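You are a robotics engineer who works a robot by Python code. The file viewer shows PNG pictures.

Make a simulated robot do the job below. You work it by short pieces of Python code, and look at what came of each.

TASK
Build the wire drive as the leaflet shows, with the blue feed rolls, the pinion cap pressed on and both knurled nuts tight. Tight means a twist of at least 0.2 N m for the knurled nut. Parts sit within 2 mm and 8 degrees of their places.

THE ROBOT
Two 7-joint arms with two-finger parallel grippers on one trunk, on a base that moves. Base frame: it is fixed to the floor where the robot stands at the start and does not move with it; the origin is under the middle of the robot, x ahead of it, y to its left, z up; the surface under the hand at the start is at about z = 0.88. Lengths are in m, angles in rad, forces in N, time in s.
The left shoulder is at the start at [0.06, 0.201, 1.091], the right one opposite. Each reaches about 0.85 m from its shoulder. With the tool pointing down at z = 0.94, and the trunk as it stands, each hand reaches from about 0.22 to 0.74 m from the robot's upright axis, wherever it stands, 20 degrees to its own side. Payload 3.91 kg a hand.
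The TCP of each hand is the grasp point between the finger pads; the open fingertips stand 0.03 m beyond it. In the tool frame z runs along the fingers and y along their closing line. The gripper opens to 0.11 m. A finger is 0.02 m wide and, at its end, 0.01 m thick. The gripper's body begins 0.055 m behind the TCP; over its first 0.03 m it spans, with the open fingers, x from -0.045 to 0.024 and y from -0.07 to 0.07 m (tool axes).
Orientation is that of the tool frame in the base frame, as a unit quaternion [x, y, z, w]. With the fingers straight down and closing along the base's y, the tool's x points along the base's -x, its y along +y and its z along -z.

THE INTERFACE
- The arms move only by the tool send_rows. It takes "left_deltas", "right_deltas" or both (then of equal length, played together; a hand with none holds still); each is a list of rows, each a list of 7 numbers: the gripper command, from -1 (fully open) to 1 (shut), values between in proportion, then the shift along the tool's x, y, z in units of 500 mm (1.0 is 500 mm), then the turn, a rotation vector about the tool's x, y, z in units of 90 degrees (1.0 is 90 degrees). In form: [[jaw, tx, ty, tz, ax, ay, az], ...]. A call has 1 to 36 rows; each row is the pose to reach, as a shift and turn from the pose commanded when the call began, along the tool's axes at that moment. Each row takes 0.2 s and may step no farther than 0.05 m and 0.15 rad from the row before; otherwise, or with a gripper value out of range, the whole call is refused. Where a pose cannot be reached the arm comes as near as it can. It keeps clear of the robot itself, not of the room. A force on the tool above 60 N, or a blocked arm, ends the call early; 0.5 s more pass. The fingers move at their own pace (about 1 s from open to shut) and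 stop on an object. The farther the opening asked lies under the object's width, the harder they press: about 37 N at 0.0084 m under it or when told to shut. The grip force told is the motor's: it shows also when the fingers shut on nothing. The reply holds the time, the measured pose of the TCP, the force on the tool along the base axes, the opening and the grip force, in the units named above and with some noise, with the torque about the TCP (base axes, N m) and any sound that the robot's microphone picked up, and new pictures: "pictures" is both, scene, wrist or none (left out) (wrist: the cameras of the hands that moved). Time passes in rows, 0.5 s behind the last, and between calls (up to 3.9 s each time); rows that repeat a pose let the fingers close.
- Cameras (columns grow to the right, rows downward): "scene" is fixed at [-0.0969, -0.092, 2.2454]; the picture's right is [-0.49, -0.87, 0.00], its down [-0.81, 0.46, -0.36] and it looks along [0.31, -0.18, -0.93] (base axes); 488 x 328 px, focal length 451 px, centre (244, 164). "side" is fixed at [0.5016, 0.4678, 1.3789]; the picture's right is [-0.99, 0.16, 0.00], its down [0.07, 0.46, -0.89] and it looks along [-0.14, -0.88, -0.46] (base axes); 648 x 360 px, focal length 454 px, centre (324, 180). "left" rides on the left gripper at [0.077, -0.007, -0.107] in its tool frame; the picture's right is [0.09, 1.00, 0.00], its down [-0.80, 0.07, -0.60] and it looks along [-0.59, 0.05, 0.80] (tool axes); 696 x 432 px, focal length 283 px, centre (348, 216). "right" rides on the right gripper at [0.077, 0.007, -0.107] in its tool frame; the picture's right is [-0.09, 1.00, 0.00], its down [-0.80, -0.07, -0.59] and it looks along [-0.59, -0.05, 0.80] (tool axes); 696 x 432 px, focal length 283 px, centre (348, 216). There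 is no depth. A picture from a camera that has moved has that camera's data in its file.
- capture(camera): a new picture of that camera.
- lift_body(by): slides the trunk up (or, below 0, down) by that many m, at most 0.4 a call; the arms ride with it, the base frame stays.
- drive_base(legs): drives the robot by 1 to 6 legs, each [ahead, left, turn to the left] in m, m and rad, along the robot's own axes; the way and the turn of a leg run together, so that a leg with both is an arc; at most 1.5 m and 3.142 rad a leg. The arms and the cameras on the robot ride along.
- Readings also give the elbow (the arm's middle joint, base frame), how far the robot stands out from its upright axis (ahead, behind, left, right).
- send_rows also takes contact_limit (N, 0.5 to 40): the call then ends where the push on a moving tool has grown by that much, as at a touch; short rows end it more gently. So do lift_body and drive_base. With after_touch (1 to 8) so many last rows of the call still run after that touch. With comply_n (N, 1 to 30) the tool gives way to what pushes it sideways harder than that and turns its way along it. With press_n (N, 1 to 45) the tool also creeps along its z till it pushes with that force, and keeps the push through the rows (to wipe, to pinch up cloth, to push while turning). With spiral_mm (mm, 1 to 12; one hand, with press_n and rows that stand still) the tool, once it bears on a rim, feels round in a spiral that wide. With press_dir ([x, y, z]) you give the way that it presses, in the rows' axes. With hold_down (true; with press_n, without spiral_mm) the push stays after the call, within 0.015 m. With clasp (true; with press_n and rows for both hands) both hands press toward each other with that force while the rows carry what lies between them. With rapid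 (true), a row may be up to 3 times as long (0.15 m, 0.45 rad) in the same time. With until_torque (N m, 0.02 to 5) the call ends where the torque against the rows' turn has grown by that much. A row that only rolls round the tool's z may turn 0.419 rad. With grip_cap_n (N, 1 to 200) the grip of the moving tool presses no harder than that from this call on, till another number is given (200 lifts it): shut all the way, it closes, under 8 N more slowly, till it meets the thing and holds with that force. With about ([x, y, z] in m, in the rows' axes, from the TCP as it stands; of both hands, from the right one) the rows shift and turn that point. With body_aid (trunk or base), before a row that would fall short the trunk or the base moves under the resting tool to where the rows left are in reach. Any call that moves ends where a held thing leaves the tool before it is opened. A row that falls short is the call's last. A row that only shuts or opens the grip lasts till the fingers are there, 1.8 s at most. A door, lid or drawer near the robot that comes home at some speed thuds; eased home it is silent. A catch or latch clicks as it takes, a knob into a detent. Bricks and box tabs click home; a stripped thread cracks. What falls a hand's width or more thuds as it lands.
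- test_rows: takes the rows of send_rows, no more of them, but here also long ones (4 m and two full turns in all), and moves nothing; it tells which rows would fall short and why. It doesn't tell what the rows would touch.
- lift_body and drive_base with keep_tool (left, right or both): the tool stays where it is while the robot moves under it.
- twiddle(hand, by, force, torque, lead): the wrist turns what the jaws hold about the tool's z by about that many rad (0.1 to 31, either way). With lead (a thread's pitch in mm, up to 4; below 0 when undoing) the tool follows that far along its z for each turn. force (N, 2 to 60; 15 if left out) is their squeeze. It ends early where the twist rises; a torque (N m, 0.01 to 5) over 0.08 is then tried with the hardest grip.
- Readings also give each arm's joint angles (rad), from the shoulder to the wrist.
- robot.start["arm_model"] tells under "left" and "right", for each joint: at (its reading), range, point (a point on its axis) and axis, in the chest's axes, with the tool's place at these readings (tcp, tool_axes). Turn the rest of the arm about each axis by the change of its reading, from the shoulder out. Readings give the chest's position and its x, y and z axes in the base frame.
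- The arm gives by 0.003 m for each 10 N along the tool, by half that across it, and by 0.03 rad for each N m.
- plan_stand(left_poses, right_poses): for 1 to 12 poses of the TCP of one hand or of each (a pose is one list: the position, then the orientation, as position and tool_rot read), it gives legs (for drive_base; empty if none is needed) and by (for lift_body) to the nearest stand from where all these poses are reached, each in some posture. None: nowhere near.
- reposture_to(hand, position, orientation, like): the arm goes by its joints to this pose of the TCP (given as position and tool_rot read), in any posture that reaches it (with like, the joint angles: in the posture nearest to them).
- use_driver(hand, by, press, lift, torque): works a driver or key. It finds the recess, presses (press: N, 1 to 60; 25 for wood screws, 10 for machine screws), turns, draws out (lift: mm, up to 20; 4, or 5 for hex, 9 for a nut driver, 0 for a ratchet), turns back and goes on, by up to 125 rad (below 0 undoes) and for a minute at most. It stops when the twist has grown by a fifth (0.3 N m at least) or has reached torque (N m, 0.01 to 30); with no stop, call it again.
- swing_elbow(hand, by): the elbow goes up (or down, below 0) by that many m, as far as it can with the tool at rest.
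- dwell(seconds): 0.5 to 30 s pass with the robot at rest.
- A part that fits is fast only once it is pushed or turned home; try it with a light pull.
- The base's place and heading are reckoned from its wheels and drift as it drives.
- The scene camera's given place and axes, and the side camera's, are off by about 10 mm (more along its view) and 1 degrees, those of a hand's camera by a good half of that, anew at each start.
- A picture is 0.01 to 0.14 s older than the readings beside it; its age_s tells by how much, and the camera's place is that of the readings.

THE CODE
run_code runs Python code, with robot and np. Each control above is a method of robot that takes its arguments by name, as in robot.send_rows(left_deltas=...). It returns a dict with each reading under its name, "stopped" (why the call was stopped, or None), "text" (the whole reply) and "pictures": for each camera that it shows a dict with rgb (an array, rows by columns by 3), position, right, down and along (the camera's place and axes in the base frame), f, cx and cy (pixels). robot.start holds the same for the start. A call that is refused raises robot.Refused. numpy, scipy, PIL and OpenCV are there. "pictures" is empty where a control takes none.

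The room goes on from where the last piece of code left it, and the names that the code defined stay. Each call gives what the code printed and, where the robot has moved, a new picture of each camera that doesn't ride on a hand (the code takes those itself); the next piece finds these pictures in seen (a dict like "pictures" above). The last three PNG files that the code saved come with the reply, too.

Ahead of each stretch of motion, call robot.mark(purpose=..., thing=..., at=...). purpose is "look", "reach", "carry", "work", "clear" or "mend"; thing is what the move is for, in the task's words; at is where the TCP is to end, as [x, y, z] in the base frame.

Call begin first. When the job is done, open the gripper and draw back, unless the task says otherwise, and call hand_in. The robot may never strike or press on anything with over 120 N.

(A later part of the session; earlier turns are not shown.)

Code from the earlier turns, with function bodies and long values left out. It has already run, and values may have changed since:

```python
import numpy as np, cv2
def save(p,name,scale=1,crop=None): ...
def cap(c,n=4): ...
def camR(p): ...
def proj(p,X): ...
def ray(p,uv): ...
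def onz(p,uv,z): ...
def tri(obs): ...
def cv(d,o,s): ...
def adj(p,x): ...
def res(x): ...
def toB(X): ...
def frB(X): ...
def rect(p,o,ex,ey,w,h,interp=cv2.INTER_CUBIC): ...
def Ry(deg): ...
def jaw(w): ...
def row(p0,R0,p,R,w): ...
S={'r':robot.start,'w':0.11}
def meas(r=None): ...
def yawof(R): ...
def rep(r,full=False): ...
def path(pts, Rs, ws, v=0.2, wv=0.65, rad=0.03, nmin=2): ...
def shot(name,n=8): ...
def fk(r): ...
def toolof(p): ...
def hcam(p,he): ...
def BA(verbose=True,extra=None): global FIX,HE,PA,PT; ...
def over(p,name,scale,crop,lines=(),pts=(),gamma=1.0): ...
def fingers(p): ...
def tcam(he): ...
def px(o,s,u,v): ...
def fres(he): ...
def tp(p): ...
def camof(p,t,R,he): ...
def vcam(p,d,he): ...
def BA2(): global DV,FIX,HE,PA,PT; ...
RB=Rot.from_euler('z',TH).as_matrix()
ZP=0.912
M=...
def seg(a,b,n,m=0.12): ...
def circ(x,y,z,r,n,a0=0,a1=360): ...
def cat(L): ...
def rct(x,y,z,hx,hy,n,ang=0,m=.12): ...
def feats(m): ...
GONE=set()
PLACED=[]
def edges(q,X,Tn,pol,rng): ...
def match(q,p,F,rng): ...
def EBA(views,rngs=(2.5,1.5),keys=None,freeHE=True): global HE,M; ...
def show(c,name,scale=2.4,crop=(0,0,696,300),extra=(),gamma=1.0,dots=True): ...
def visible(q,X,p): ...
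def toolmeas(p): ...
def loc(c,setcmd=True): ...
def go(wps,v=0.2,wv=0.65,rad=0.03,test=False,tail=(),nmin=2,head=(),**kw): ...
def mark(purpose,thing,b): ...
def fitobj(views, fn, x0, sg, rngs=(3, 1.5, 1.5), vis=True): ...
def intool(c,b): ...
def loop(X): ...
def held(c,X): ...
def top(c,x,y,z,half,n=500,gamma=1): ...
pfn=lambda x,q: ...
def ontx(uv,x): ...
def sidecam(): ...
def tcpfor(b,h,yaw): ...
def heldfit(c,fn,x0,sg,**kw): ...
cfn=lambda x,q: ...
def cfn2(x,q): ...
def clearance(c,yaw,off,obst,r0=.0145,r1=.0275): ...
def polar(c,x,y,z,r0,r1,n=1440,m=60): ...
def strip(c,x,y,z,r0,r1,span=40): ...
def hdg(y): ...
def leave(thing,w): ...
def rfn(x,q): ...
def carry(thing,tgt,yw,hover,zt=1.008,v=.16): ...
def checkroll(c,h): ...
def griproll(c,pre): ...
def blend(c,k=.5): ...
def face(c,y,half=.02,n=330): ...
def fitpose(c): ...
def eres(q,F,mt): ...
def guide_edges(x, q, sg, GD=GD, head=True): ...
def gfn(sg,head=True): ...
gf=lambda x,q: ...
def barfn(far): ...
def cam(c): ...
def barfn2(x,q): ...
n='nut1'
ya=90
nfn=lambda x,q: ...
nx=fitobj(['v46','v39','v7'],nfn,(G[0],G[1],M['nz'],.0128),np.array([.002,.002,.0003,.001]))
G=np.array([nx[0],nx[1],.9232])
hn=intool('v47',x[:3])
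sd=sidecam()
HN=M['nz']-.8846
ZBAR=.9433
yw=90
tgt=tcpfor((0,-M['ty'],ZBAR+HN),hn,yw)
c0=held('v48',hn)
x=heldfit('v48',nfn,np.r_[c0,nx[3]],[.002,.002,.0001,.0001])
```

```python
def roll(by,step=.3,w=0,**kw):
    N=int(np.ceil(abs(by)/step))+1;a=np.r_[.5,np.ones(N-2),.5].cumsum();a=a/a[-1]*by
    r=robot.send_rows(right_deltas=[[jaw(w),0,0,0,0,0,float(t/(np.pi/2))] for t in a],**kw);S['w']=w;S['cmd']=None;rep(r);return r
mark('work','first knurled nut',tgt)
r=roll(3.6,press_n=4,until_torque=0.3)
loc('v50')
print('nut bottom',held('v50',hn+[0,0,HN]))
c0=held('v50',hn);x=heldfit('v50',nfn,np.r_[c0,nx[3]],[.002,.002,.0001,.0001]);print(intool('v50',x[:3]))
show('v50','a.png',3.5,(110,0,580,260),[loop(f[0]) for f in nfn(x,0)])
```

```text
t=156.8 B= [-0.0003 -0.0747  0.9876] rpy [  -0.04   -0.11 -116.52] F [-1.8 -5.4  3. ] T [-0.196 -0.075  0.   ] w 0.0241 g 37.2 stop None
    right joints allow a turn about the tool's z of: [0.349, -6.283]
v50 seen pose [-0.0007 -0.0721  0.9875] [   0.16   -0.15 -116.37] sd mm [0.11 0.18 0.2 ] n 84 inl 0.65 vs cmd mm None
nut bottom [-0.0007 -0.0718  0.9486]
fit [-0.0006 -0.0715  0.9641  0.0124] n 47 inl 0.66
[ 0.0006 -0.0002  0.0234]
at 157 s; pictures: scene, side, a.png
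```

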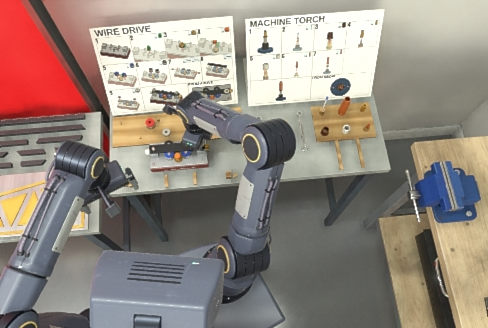

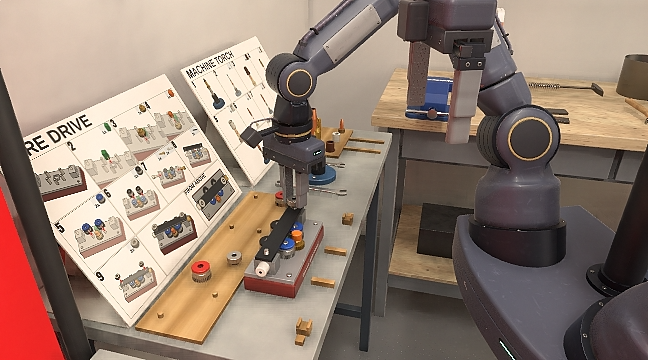

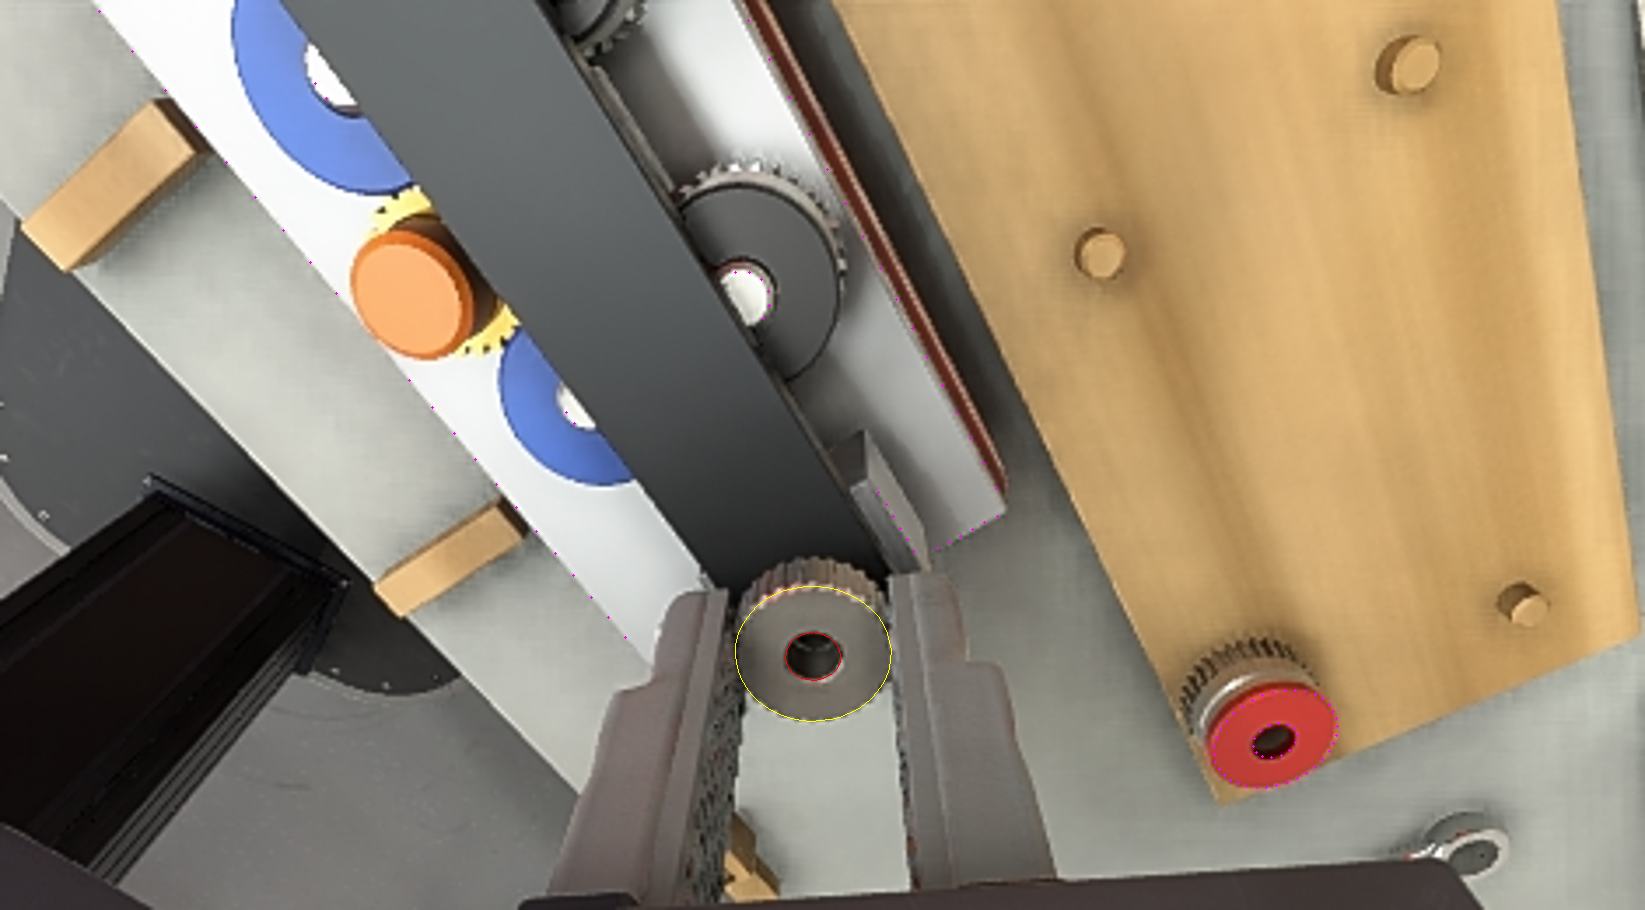

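```python
b=toB(S['cmd'][0])
r=go([(b+[-.0002,-.0009,.0021],None,None)],v=.015,tail=(0,0))
loc('v51',False)
```

```text
t=158.0 B= [-0.0003 -0.0747  0.9876] rpy [  -0.04   -0.11 -116.52] F [-1.2 -2.5 -2.6] T [-0.186 -0.049 -0.01 ] w 0.0241 g 36.7 stop None
    right joints allow a turn about the tool's z of: [0.349, -6.283]
v51 seen pose [-0.0008 -0.0722  0.9873] [   0.17   -0.14 -116.42] sd mm [0.1  0.19 0.19] n 85 inl 0.73 vs cmd mm [ 0.18  0.83 -2.27]
at 158 s; pictures: scene, side
```

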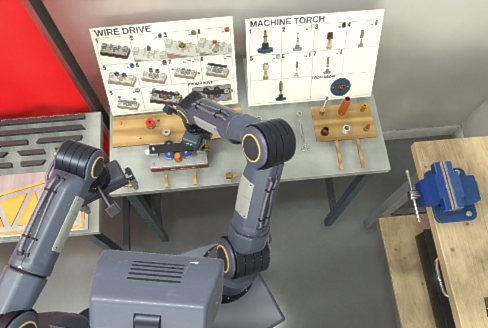

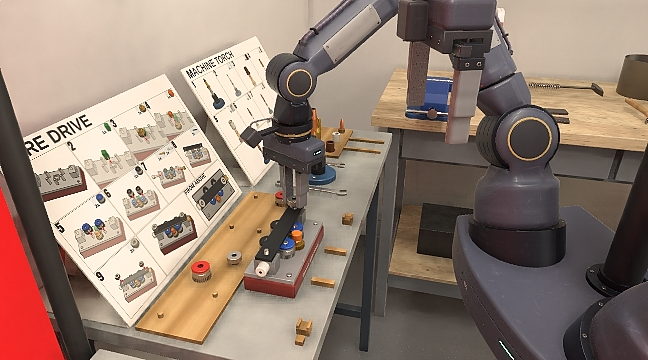

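```python
r=robot.twiddle(hand='right',by=31,force=15,torque=0.35,lead=1.25);S['cmd']=None;rep(r);S['w']=r['right_width']
loc('v52')
x=heldfit('v52',nfn,np.r_[0,-M['ty'],held('v52',hn)[2],nx[3]],[.0001,.0001,.003,.0001]);print('nut bottom',x[2]-HN,intool('v52',x[:3]))
show('v52','a.png',3.5,(110,0,580,260),[loop(f[0]) for f in nfn(x,0)])
sd=sidecam();save(sd,'b.png',8,(225,170,345,290))
```

```text
t=227.7 B= [-0.002 -0.073  0.986] rpy [ 0.4   0.09 66.31] F [0.6 0.6 0.2] T [-0.058  0.007 -0.01 ] w 0.0386 g 0.1 stop the twist at the wrist rose to the torque asked for
    fingers rolled: 22.846 | strokes: 11 | stopped: the twist at the wrist rose to the torque asked for
v52 seen pose [ 0.0001 -0.0723  0.9841] [ 0.33 -0.   66.24] sd mm [0.08 0.08 0.13] n 91 inl 0.88 vs cmd mm None
fit [-0.     -0.0718  0.9601  0.0123] n 46 inl 0.78
nut bottom 0.9445717905451456 [-0.0004  0.0002  0.024 ]
at 228 s; pictures: scene, side, a.png, b.png
```

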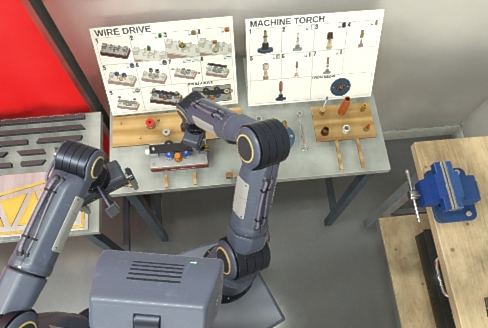

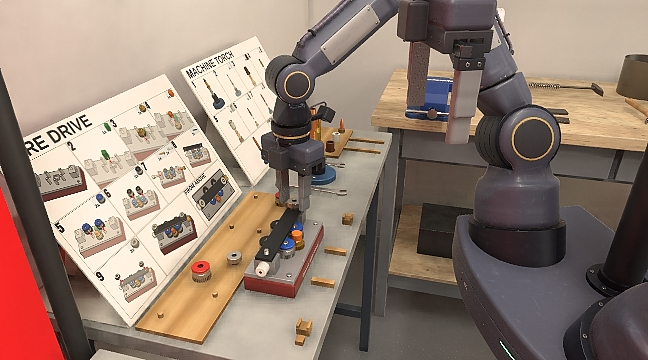

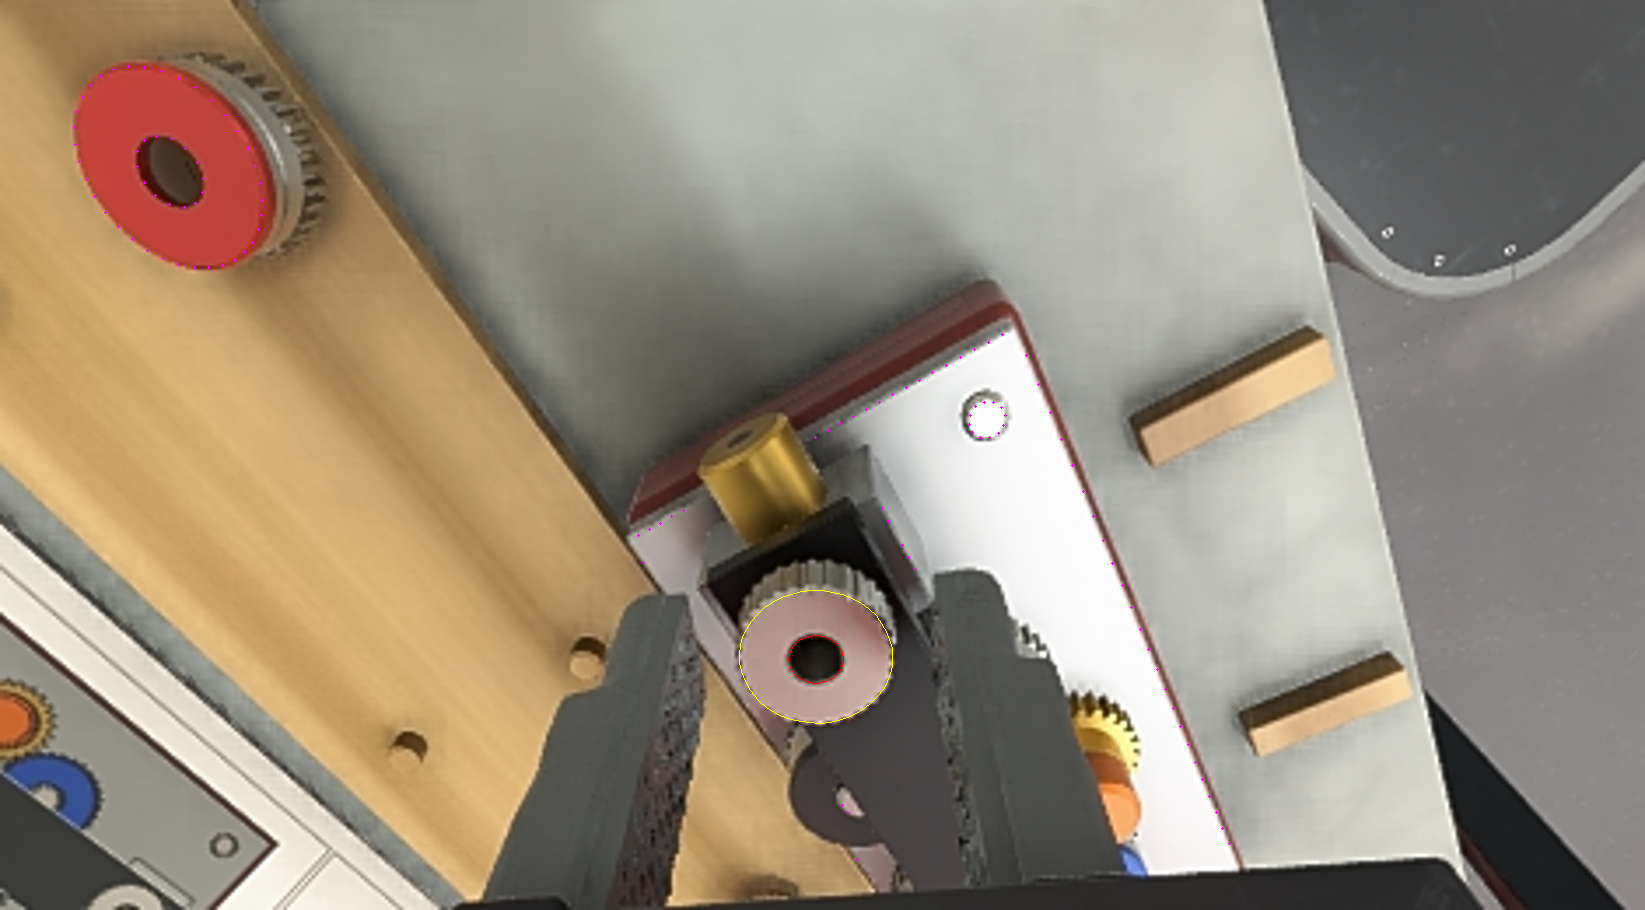

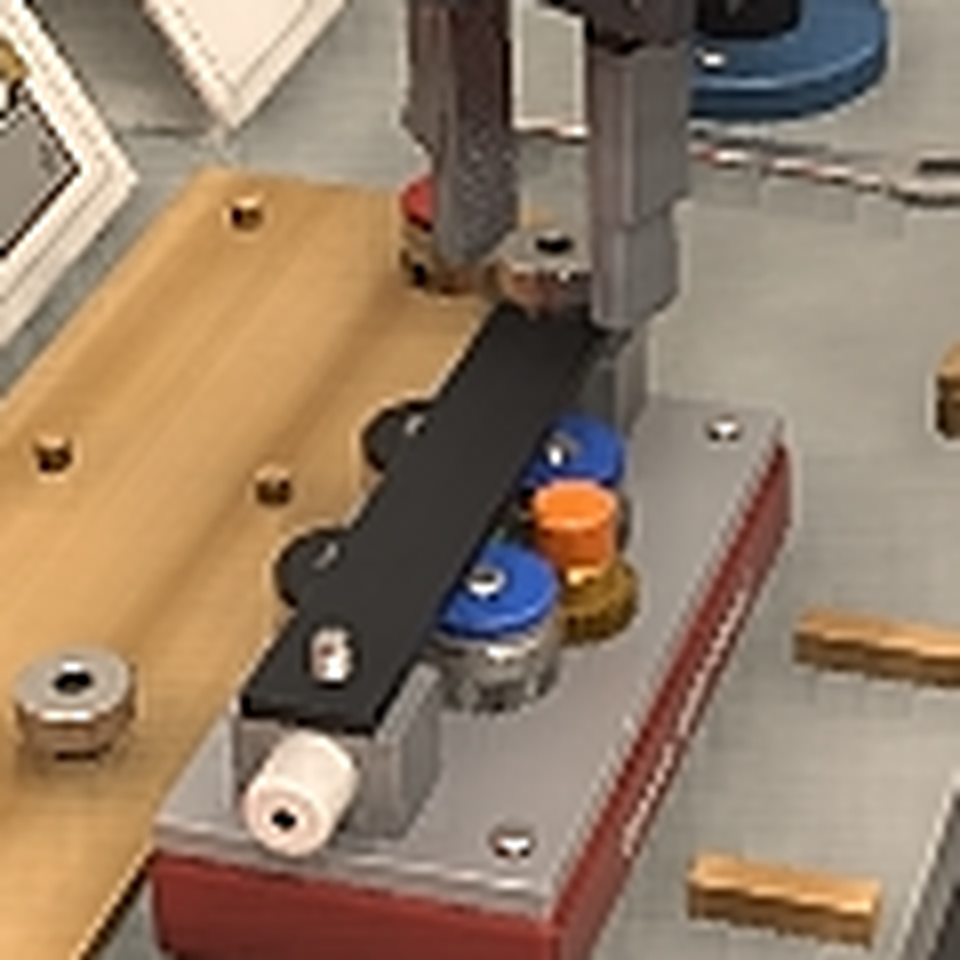

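```python
S['held']=None;PLACED.append((0,-M['ty'],.014,ZP+.03,ZP+.049));b=toB(S['cmd'][0])
n='nut2';ya=80;G=np.array([M[n+'x'],M[n+'y'],.9232]);mark('reach','second knurled nut',G)
r=go([((b[0],b[1],1.025),None,0.0386),((G[0],G[1],1.01),ya,0.0386),((G[0],G[1],0.939),ya,0.0386)],v=0.15,rad=.02)
loc('v53',False)
nx=fitobj(['v53','v35','v20'],nfn,(G[0],G[1],M['nz'],.0122),np.array([.002,.002,.0003,.001]))
show('v53','a.png',2.4,extra=[loop(f[0]) for f in nfn(nx,0)])
```

```text
t=230.4 B= [0.0742 0.0368 0.9391] rpy [ 0.05  0.1  79.96] F [ 1.  -0.9  0.2] T [ 0.029 -0.042  0.03 ] w 0.0386 g 0.0 stop None
    right joints allow a turn about the tool's z of: [4.189, -2.618]
v53 seen pose [0.0754 0.0369 0.9384] [-0.03  0.06 80.03] sd mm [0.07 0.09 0.14] n 70 inl 0.74 vs cmd mm [-0.52  0.02 -0.61]
fit [0.0759 0.0367 0.9004 0.0123] n 139 inl 0.73
at 230 s; pictures: scene, side, a.png
```

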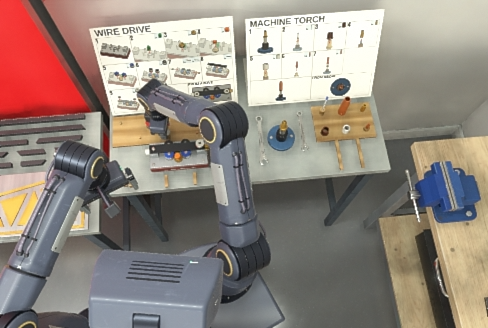

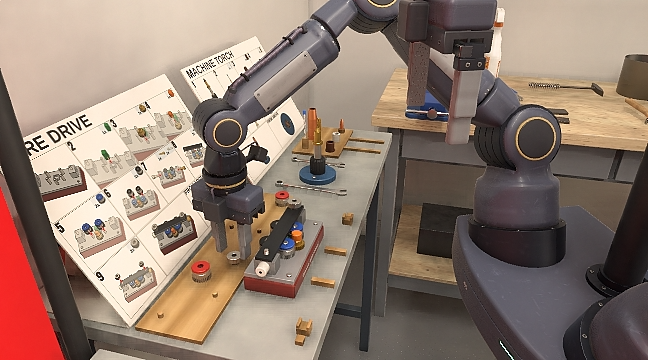

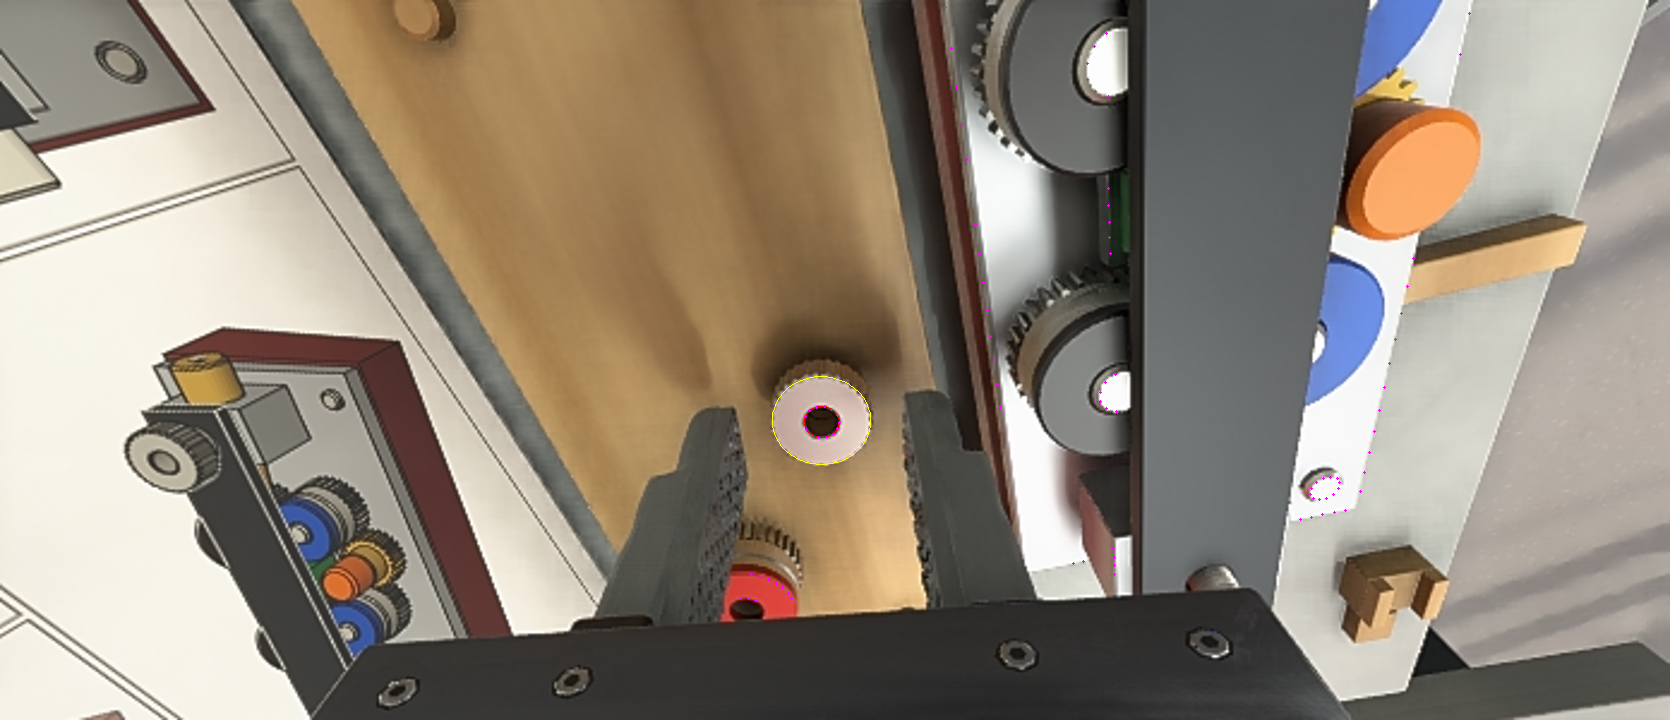

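```python
blend('v53',.6)
G=np.array([nx[0],nx[1]-.0002,.9234])
r=go([(G,ya,0.0386)],v=0.05,tail=(0,0,0,0))
S['held']=(.015,.015,.02,.04);GONE.add(n)
loc('v54',False)
x=heldfit('v54',nfn,nx,[.002,.002,.0001,.0001]);hn=intool('v54',x[:3]);print(hn)
assert abs(r['right_width']-.0241)<.001 and abs(hn[0])<.0012
ZBAR=.944;yw=80;tgt=tcpfor((0,M['ty'],ZBAR+HN),hn,yw);print(tgt)
blend('v54')
carry('second knurled nut',tgt,yw,.012,zt=1.016,v=.14)
loc('v55')
c0=held('v55',hn);x=heldfit('v55',nfn,np.r_[c0,nx[3]],[.002,.002,.0001,.0001]);print(intool('v55',x[:3]))
show('v55','a.png',3.5,(110,0,580,260),[loop(f[0]) for f in nfn(x,0)])
```

```text
t=232.9 B= [0.0754 0.036  0.9247] rpy [ 0.16  0.05 79.96] F [ 0.2 -0.1 -0.6] T [-0.035  0.006  0.03 ] w 0.0246 g 37.6 stop None
    right joints allow a turn about the tool's z of: [4.189, -2.618]
v54 seen pose [0.0765 0.035  0.9251] [ 0.03  0.06 80.02] sd mm [0.07 0.14 0.18] n 41 inl 0.8 vs cmd mm [ 0.57 -1.58  1.72]
fit [0.077  0.0364 0.9004 0.0123] n 46 inl 0.72
[-0.0016 -0.0003  0.0248]
Traceback (most recent call last):
  File "code76", line 8, in <module>
    assert abs(r['right_width']-.0241)<.001 and abs(hn[0])<.0012
           ^^^^^^^^^^^^^^^^^^^^^^^^^^^^^^^^^^^^^^^^^^^^^^^^^^^^^
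AssertionError
at 233 s; pictures: scene, side
```

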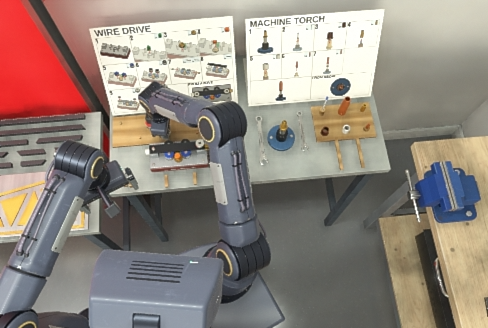

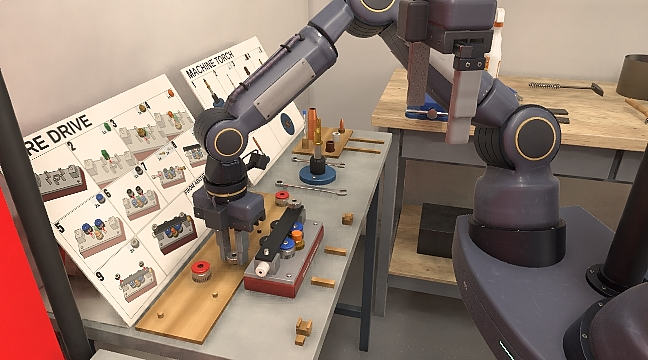

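```python
for c in['v47','v48','v54']:
    x=heldfit(c,nfn,np.r_[held(c,hn if c=='v54' else (.0004,-.0002,.0234)),.01225],[.003,.003,.004,.000001]);print(c,intool(c,x[:3]))
show('v54','a.png',2.4,extra=[loop(f[0]) for f in nfn(x,0)])
```

```text
fit [ 0.0705 -0.1246  0.9004  0.0122] n 46 inl 0.83
v47 [ 0.0007 -0.0001  0.023 ]
fit [-0.0003 -0.0729  0.9719  0.0122] n 46 inl 0.87
v48 [ 0.0011 -0.0001  0.0223]
fit [0.0767 0.0357 0.9017 0.0122] n 46 inl 0.72
v54 [-0.0007 -0.0001  0.0234]
at 233 s; pictures: a.png
```

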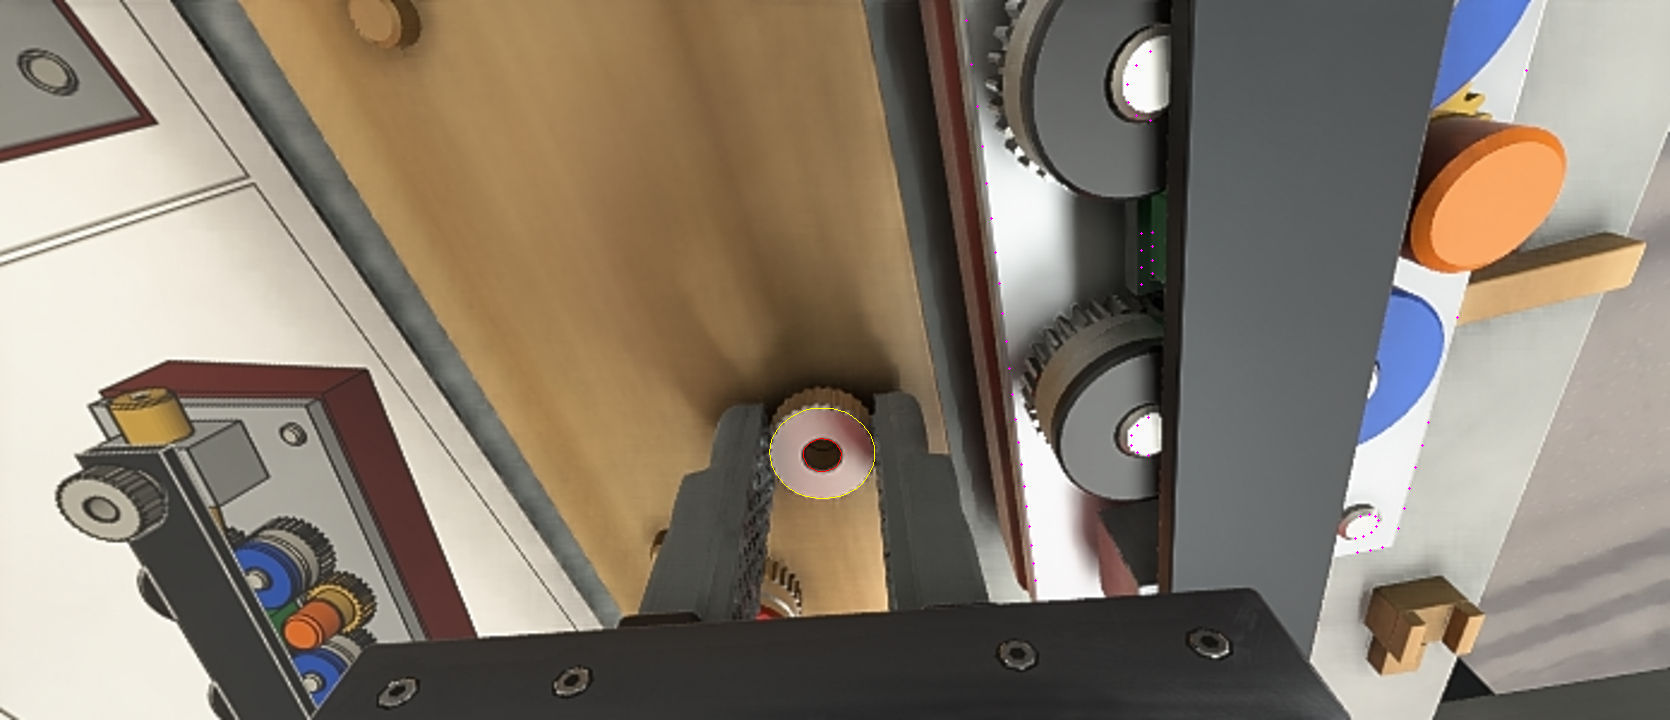

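```python
hn=np.array([-.0009,-.0002,.0237])
ZBAR=.944;yw=80;tgt=tcpfor((0,M['ty'],ZBAR+HN),hn,yw);print(tgt)
carry('second knurled nut',tgt,yw,.012,zt=1.016,v=.14)
loc('v55')
c0=held('v55',hn);x=heldfit('v55',nfn,np.r_[c0,nx[3]],[.002,.002,.0001,.0001]);print(intool('v55',x[:3]))
show('v55','a.png',3.5,(110,0,580,260),[loop(f[0]) for f in nfn(x,0)])
```

```text
[-0.0004  0.071   0.9832]
t=235.2 B= [-0.0017  0.0733  0.9968] rpy [ 0.16  0.05 79.96] F [ 0.1  0.8 -0.3] T [-0.049  0.011 -0.02 ] w 0.0246 g 37.0 stop None
    right joints allow a turn about the tool's z of: [4.014, -2.793]
v55 seen pose [-0.0011  0.0725  0.9965] [ 0.03  0.06 79.96] sd mm [0.08 0.11 0.17] n 91 inl 0.93 vs cmd mm [-0.77  1.54  1.27]
fit [-0.0006  0.0735  0.9728  0.0123] n 46 inl 0.5
[-0.0011 -0.0004  0.0237]
at 235 s; pictures: scene, side, a.png
```

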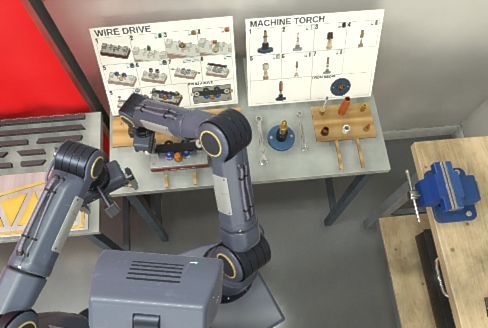

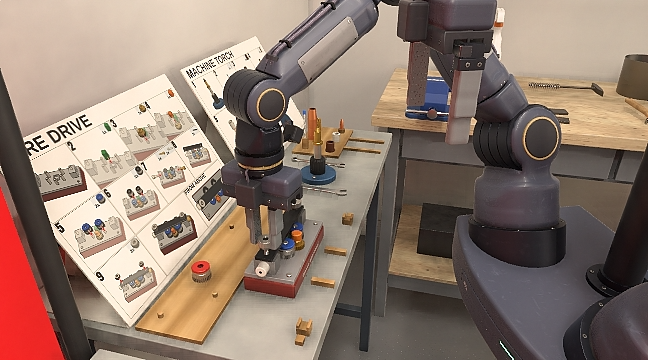

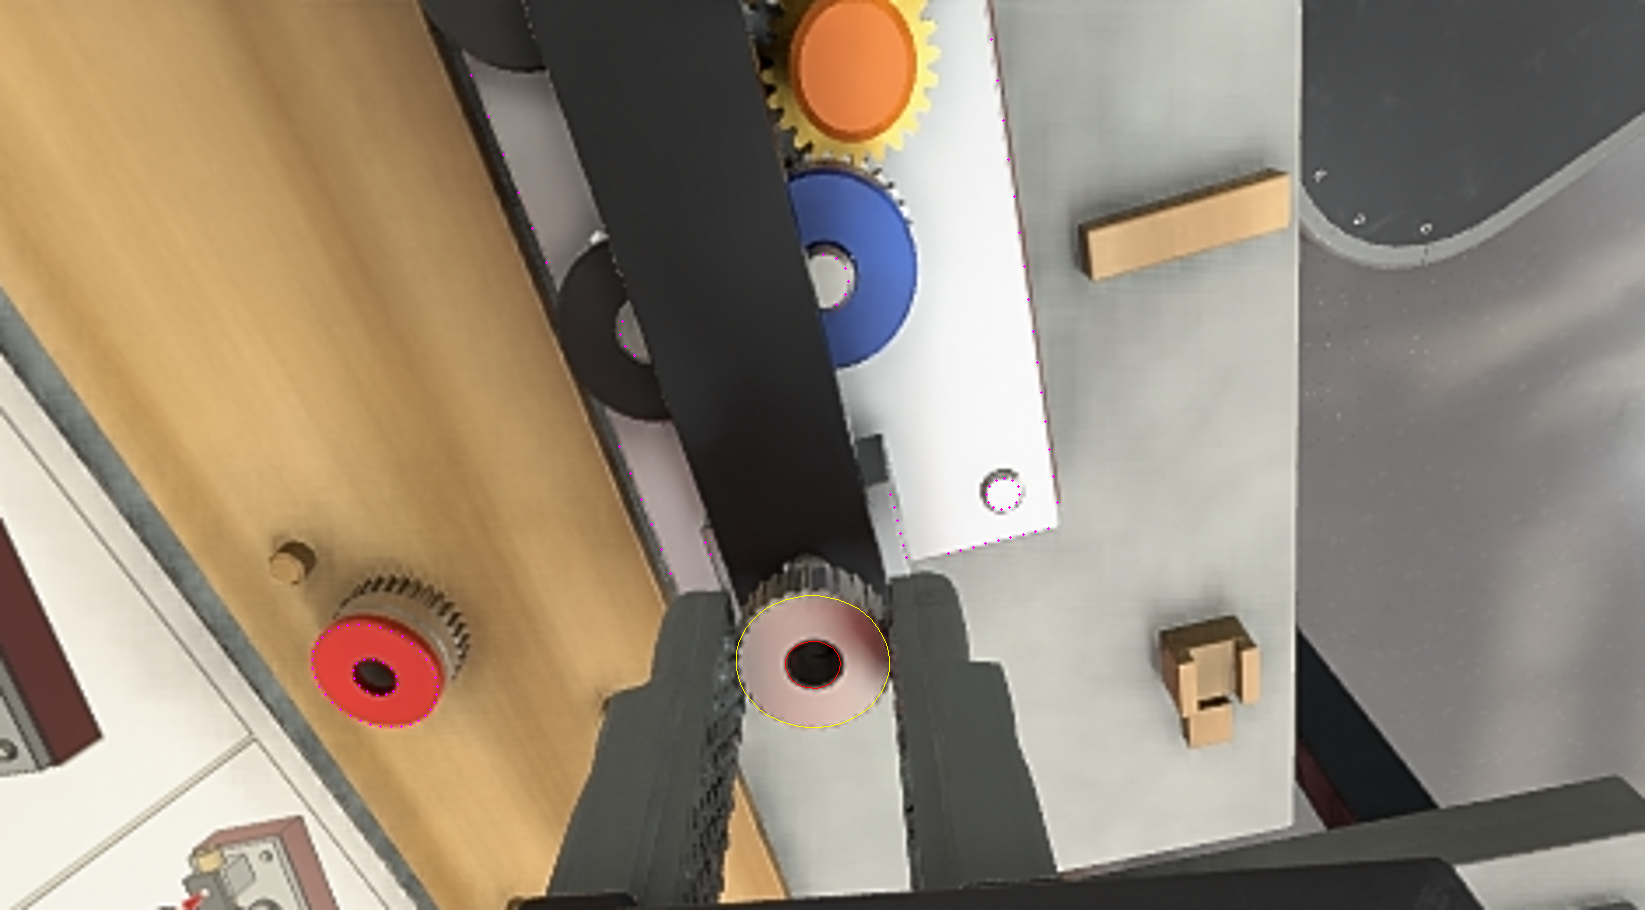

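```python
blend('v55',.85)
r=go([(tgt+[0,0,.0103],yw,None),(tgt+[0,0,.001],yw,None)],v=0.007,rad=.001,contact_limit=4)
loc('v56')
print('nut bottom',held('v56',hn+[0,0,HN]))
```

```text
t=237.6 B= [0.     0.0688 0.9899] rpy [ 0.31  0.09 79.96] F [ 1.1  2.  -0.9] T [-0.024  0.055  0.03 ] w 0.0242 g 37.1 stop stopped in row 9 (right hand): the force on the tool changed by as much as was asked; the commanded pose now lies on the row's line, as far along as the tool got
    right joints allow a turn about the tool's z of: [4.014, -2.793] | stopped in row 9 (right hand): the force on the tool changed by as much as was asked; the commanded pose now lies on the row's line, as far along as the tool got
v56 seen pose [-0.0003  0.07    0.9889] [ 0.16  0.06 80.01] sd mm [0.08 0.11 0.17] n 86 inl 0.91 vs cmd mm None
nut bottom [-0.0001  0.0709  0.9497]
at 238 s; pictures: scene, side
```

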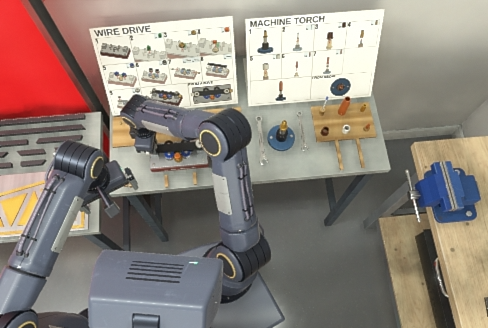

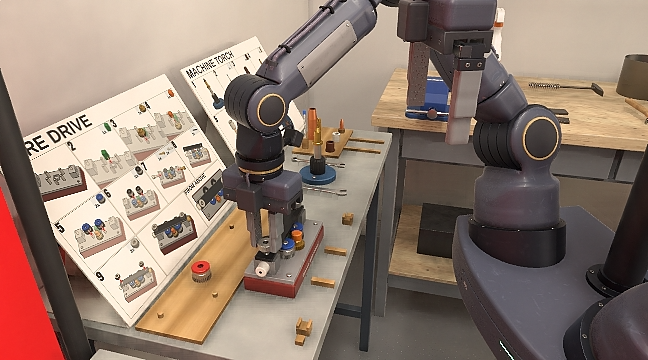

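```python
mark('work','second knurled nut',tgt)
sh=S['cmd'][1].T@(RB@[.0002,.0009,0])/.5
def rr(step):
    N=int(np.ceil(3.4/step))+1;a=np.r_[.5,np.ones(N-2),.5].cumsum();a=np.r_[0,0,a/a[-1]*3.4]
    return [[1,float(sh[0]),float(sh[1]),0,0,0,float(t/(np.pi/2))] for t in a]
kw=dict(press_n=4,until_torque=0.3,about=[-.0008,-.0001,0])
try: r=robot.send_rows(right_deltas=rr(.3),**kw)
except robot.Refused as e:
    print('refused',e);r=robot.send_rows(right_deltas=rr(.145),**kw)
S['cmd']=None;rep(r)
loc('v57')
print('nut bottom',held('v57',hn+[0,0,HN]))
show('v57','a.png',3.5,(110,0,580,260))
```

```text
t=241.0 B= [-0.0006  0.0725  0.989 ] rpy [  -0.21    0.08 -114.56] F [-3.5  1.3  1.5] T [ 0.04  -0.092  0.02 ] w 0.0242 g 37.2 stop None
    right joints allow a turn about the tool's z of: [0.698, -6.283]
v57 seen pose [0.0003 0.0732 0.9881] [  -0.04    0.13 -114.5 ] sd mm [0.1  0.1  0.18] n 91 inl 0.73 vs cmd mm None
nut bottom [-0.0002  0.0725  0.9489]
at 241 s; pictures: scene, side, a.png
```

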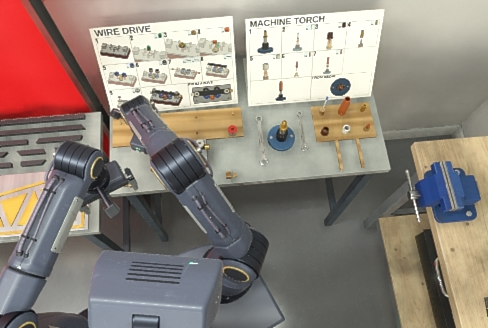

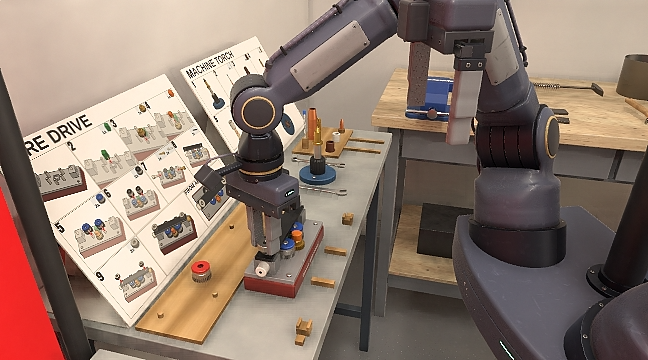

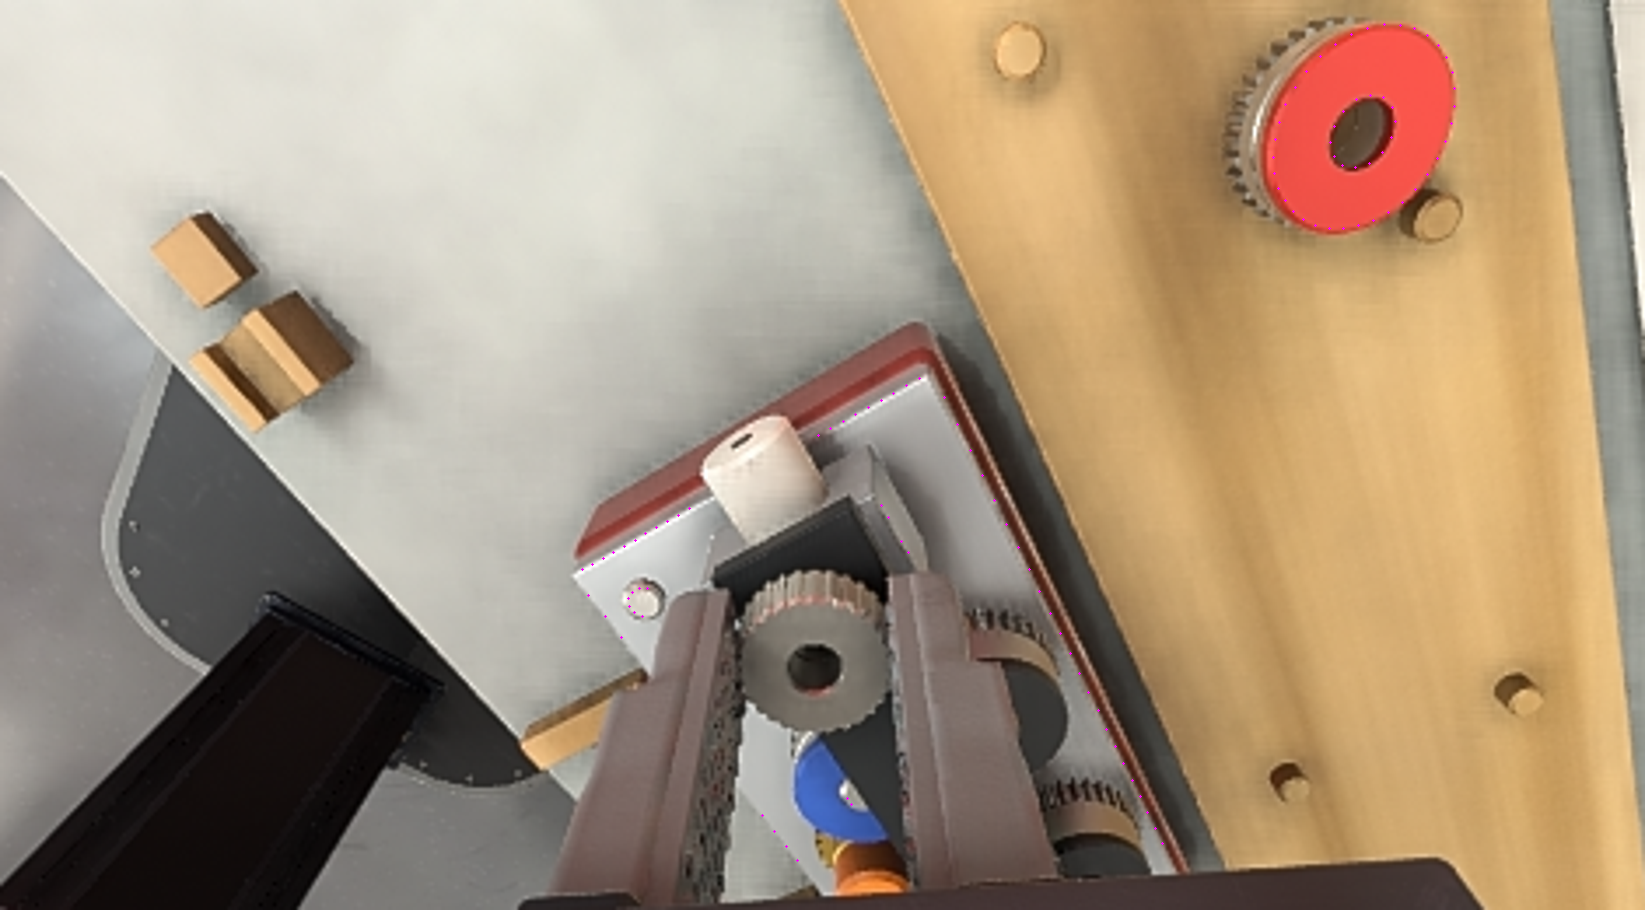

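```python
b=toB(S['cmd'][0])
r=go([(b+[-.0007,0,.0018],None,None)],v=.015,tail=(0,0))
loc('v58',False)
x=heldfit('v58',nfn,np.r_[0,M['ty'],.9645,nx[3]],[.002,.002,.0003,.0001]);print(intool('v58',x[:3]))
```

```text
t=242.3 B= [-0.0007  0.0725  0.989 ] rpy [  -0.17    0.19 -114.67] F [-0.6  1.8 -4.3] T [ 0.041 -0.069  0.02 ] w 0.0242 g 37.1 stop None
    right joints allow a turn about the tool's z of: [0.698, -6.283]
v58 seen pose [0.0003 0.0731 0.9882] [   0.      0.2  -114.62] sd mm [0.1  0.1  0.17] n 93 inl 0.74 vs cmd mm [ 0.64 -0.06 -1.73]
fit [-0.0005  0.0717  0.9646  0.0124] n 46 inl 0.74
[-0.0017 -0.0002  0.0236]
at 242 s; pictures: scene, side
```

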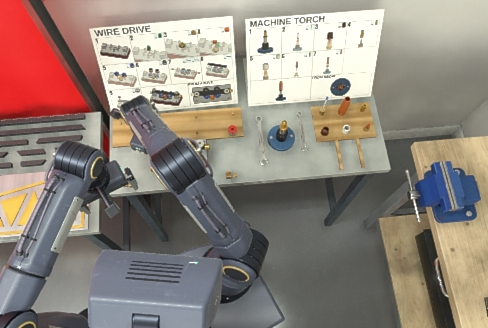

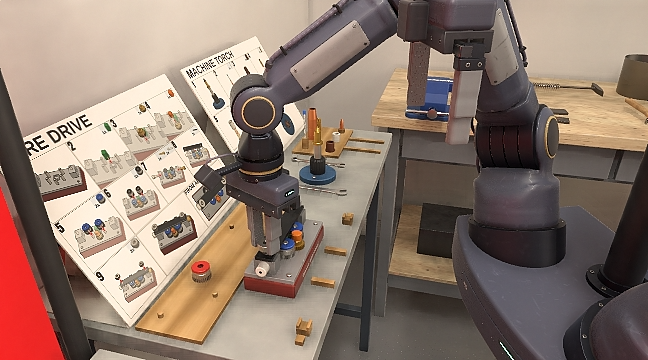

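```python
b=toB(S['cmd'][0])
r=go([(b+[-.0004,-.0009,-.0014],None,None)],v=.02)
r=robot.twiddle(hand='right',by=31,force=15,torque=0.35,lead=1.25);S['cmd']=None;rep(r);S['w']=r['right_width']
loc('v59')
x=heldfit('v59',nfn,np.r_[0,M['ty'],.96,nx[3]],[.0001,.0001,.003,.0001]);print('nut bottom',x[2]-HN,intool('v59',x[:3]))
show('v59','a.png',3.5,(110,0,580,260),[loop(f[0]) for f in nfn(x,0)])
sd=sidecam();save(sd,'b.png',8,(225,180,345,300))
```

```text
t=243.0 B= [-0.0007  0.0725  0.989 ] rpy [  -0.17    0.19 -114.67] F [ 0.8  4.3 -0.1] T [-0.023 -0.021 -0.03 ] w 0.0242 g 37.1 stop None
    right joints allow a turn about the tool's z of: [0.698, -6.283]
t=308.4 B= [-0.     0.073  0.986] rpy [ 0.11 -0.   27.04] F [-0.8  0.3 -0.3] T [-0.035  0.006  0.   ] w 0.0381 g 0.1 stop the twist at the wrist rose to the torque asked for
    fingers rolled: 22.602 | strokes: 10 | stopped: the twist at the wrist rose to the torque asked for
v59 seen pose [-0.0006  0.0723  0.9856] [-0.07 -0.08 27.13] sd mm [0.08 0.08 0.18] n 71 inl 0.8 vs cmd mm None
fit [-0.      0.0718  0.9602  0.0124] n 47 inl 0.6
nut bottom 0.9446627219549998 [-0.0002 -0.0006  0.0254]
at 308 s; pictures: scene, side, a.png, b.png
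```

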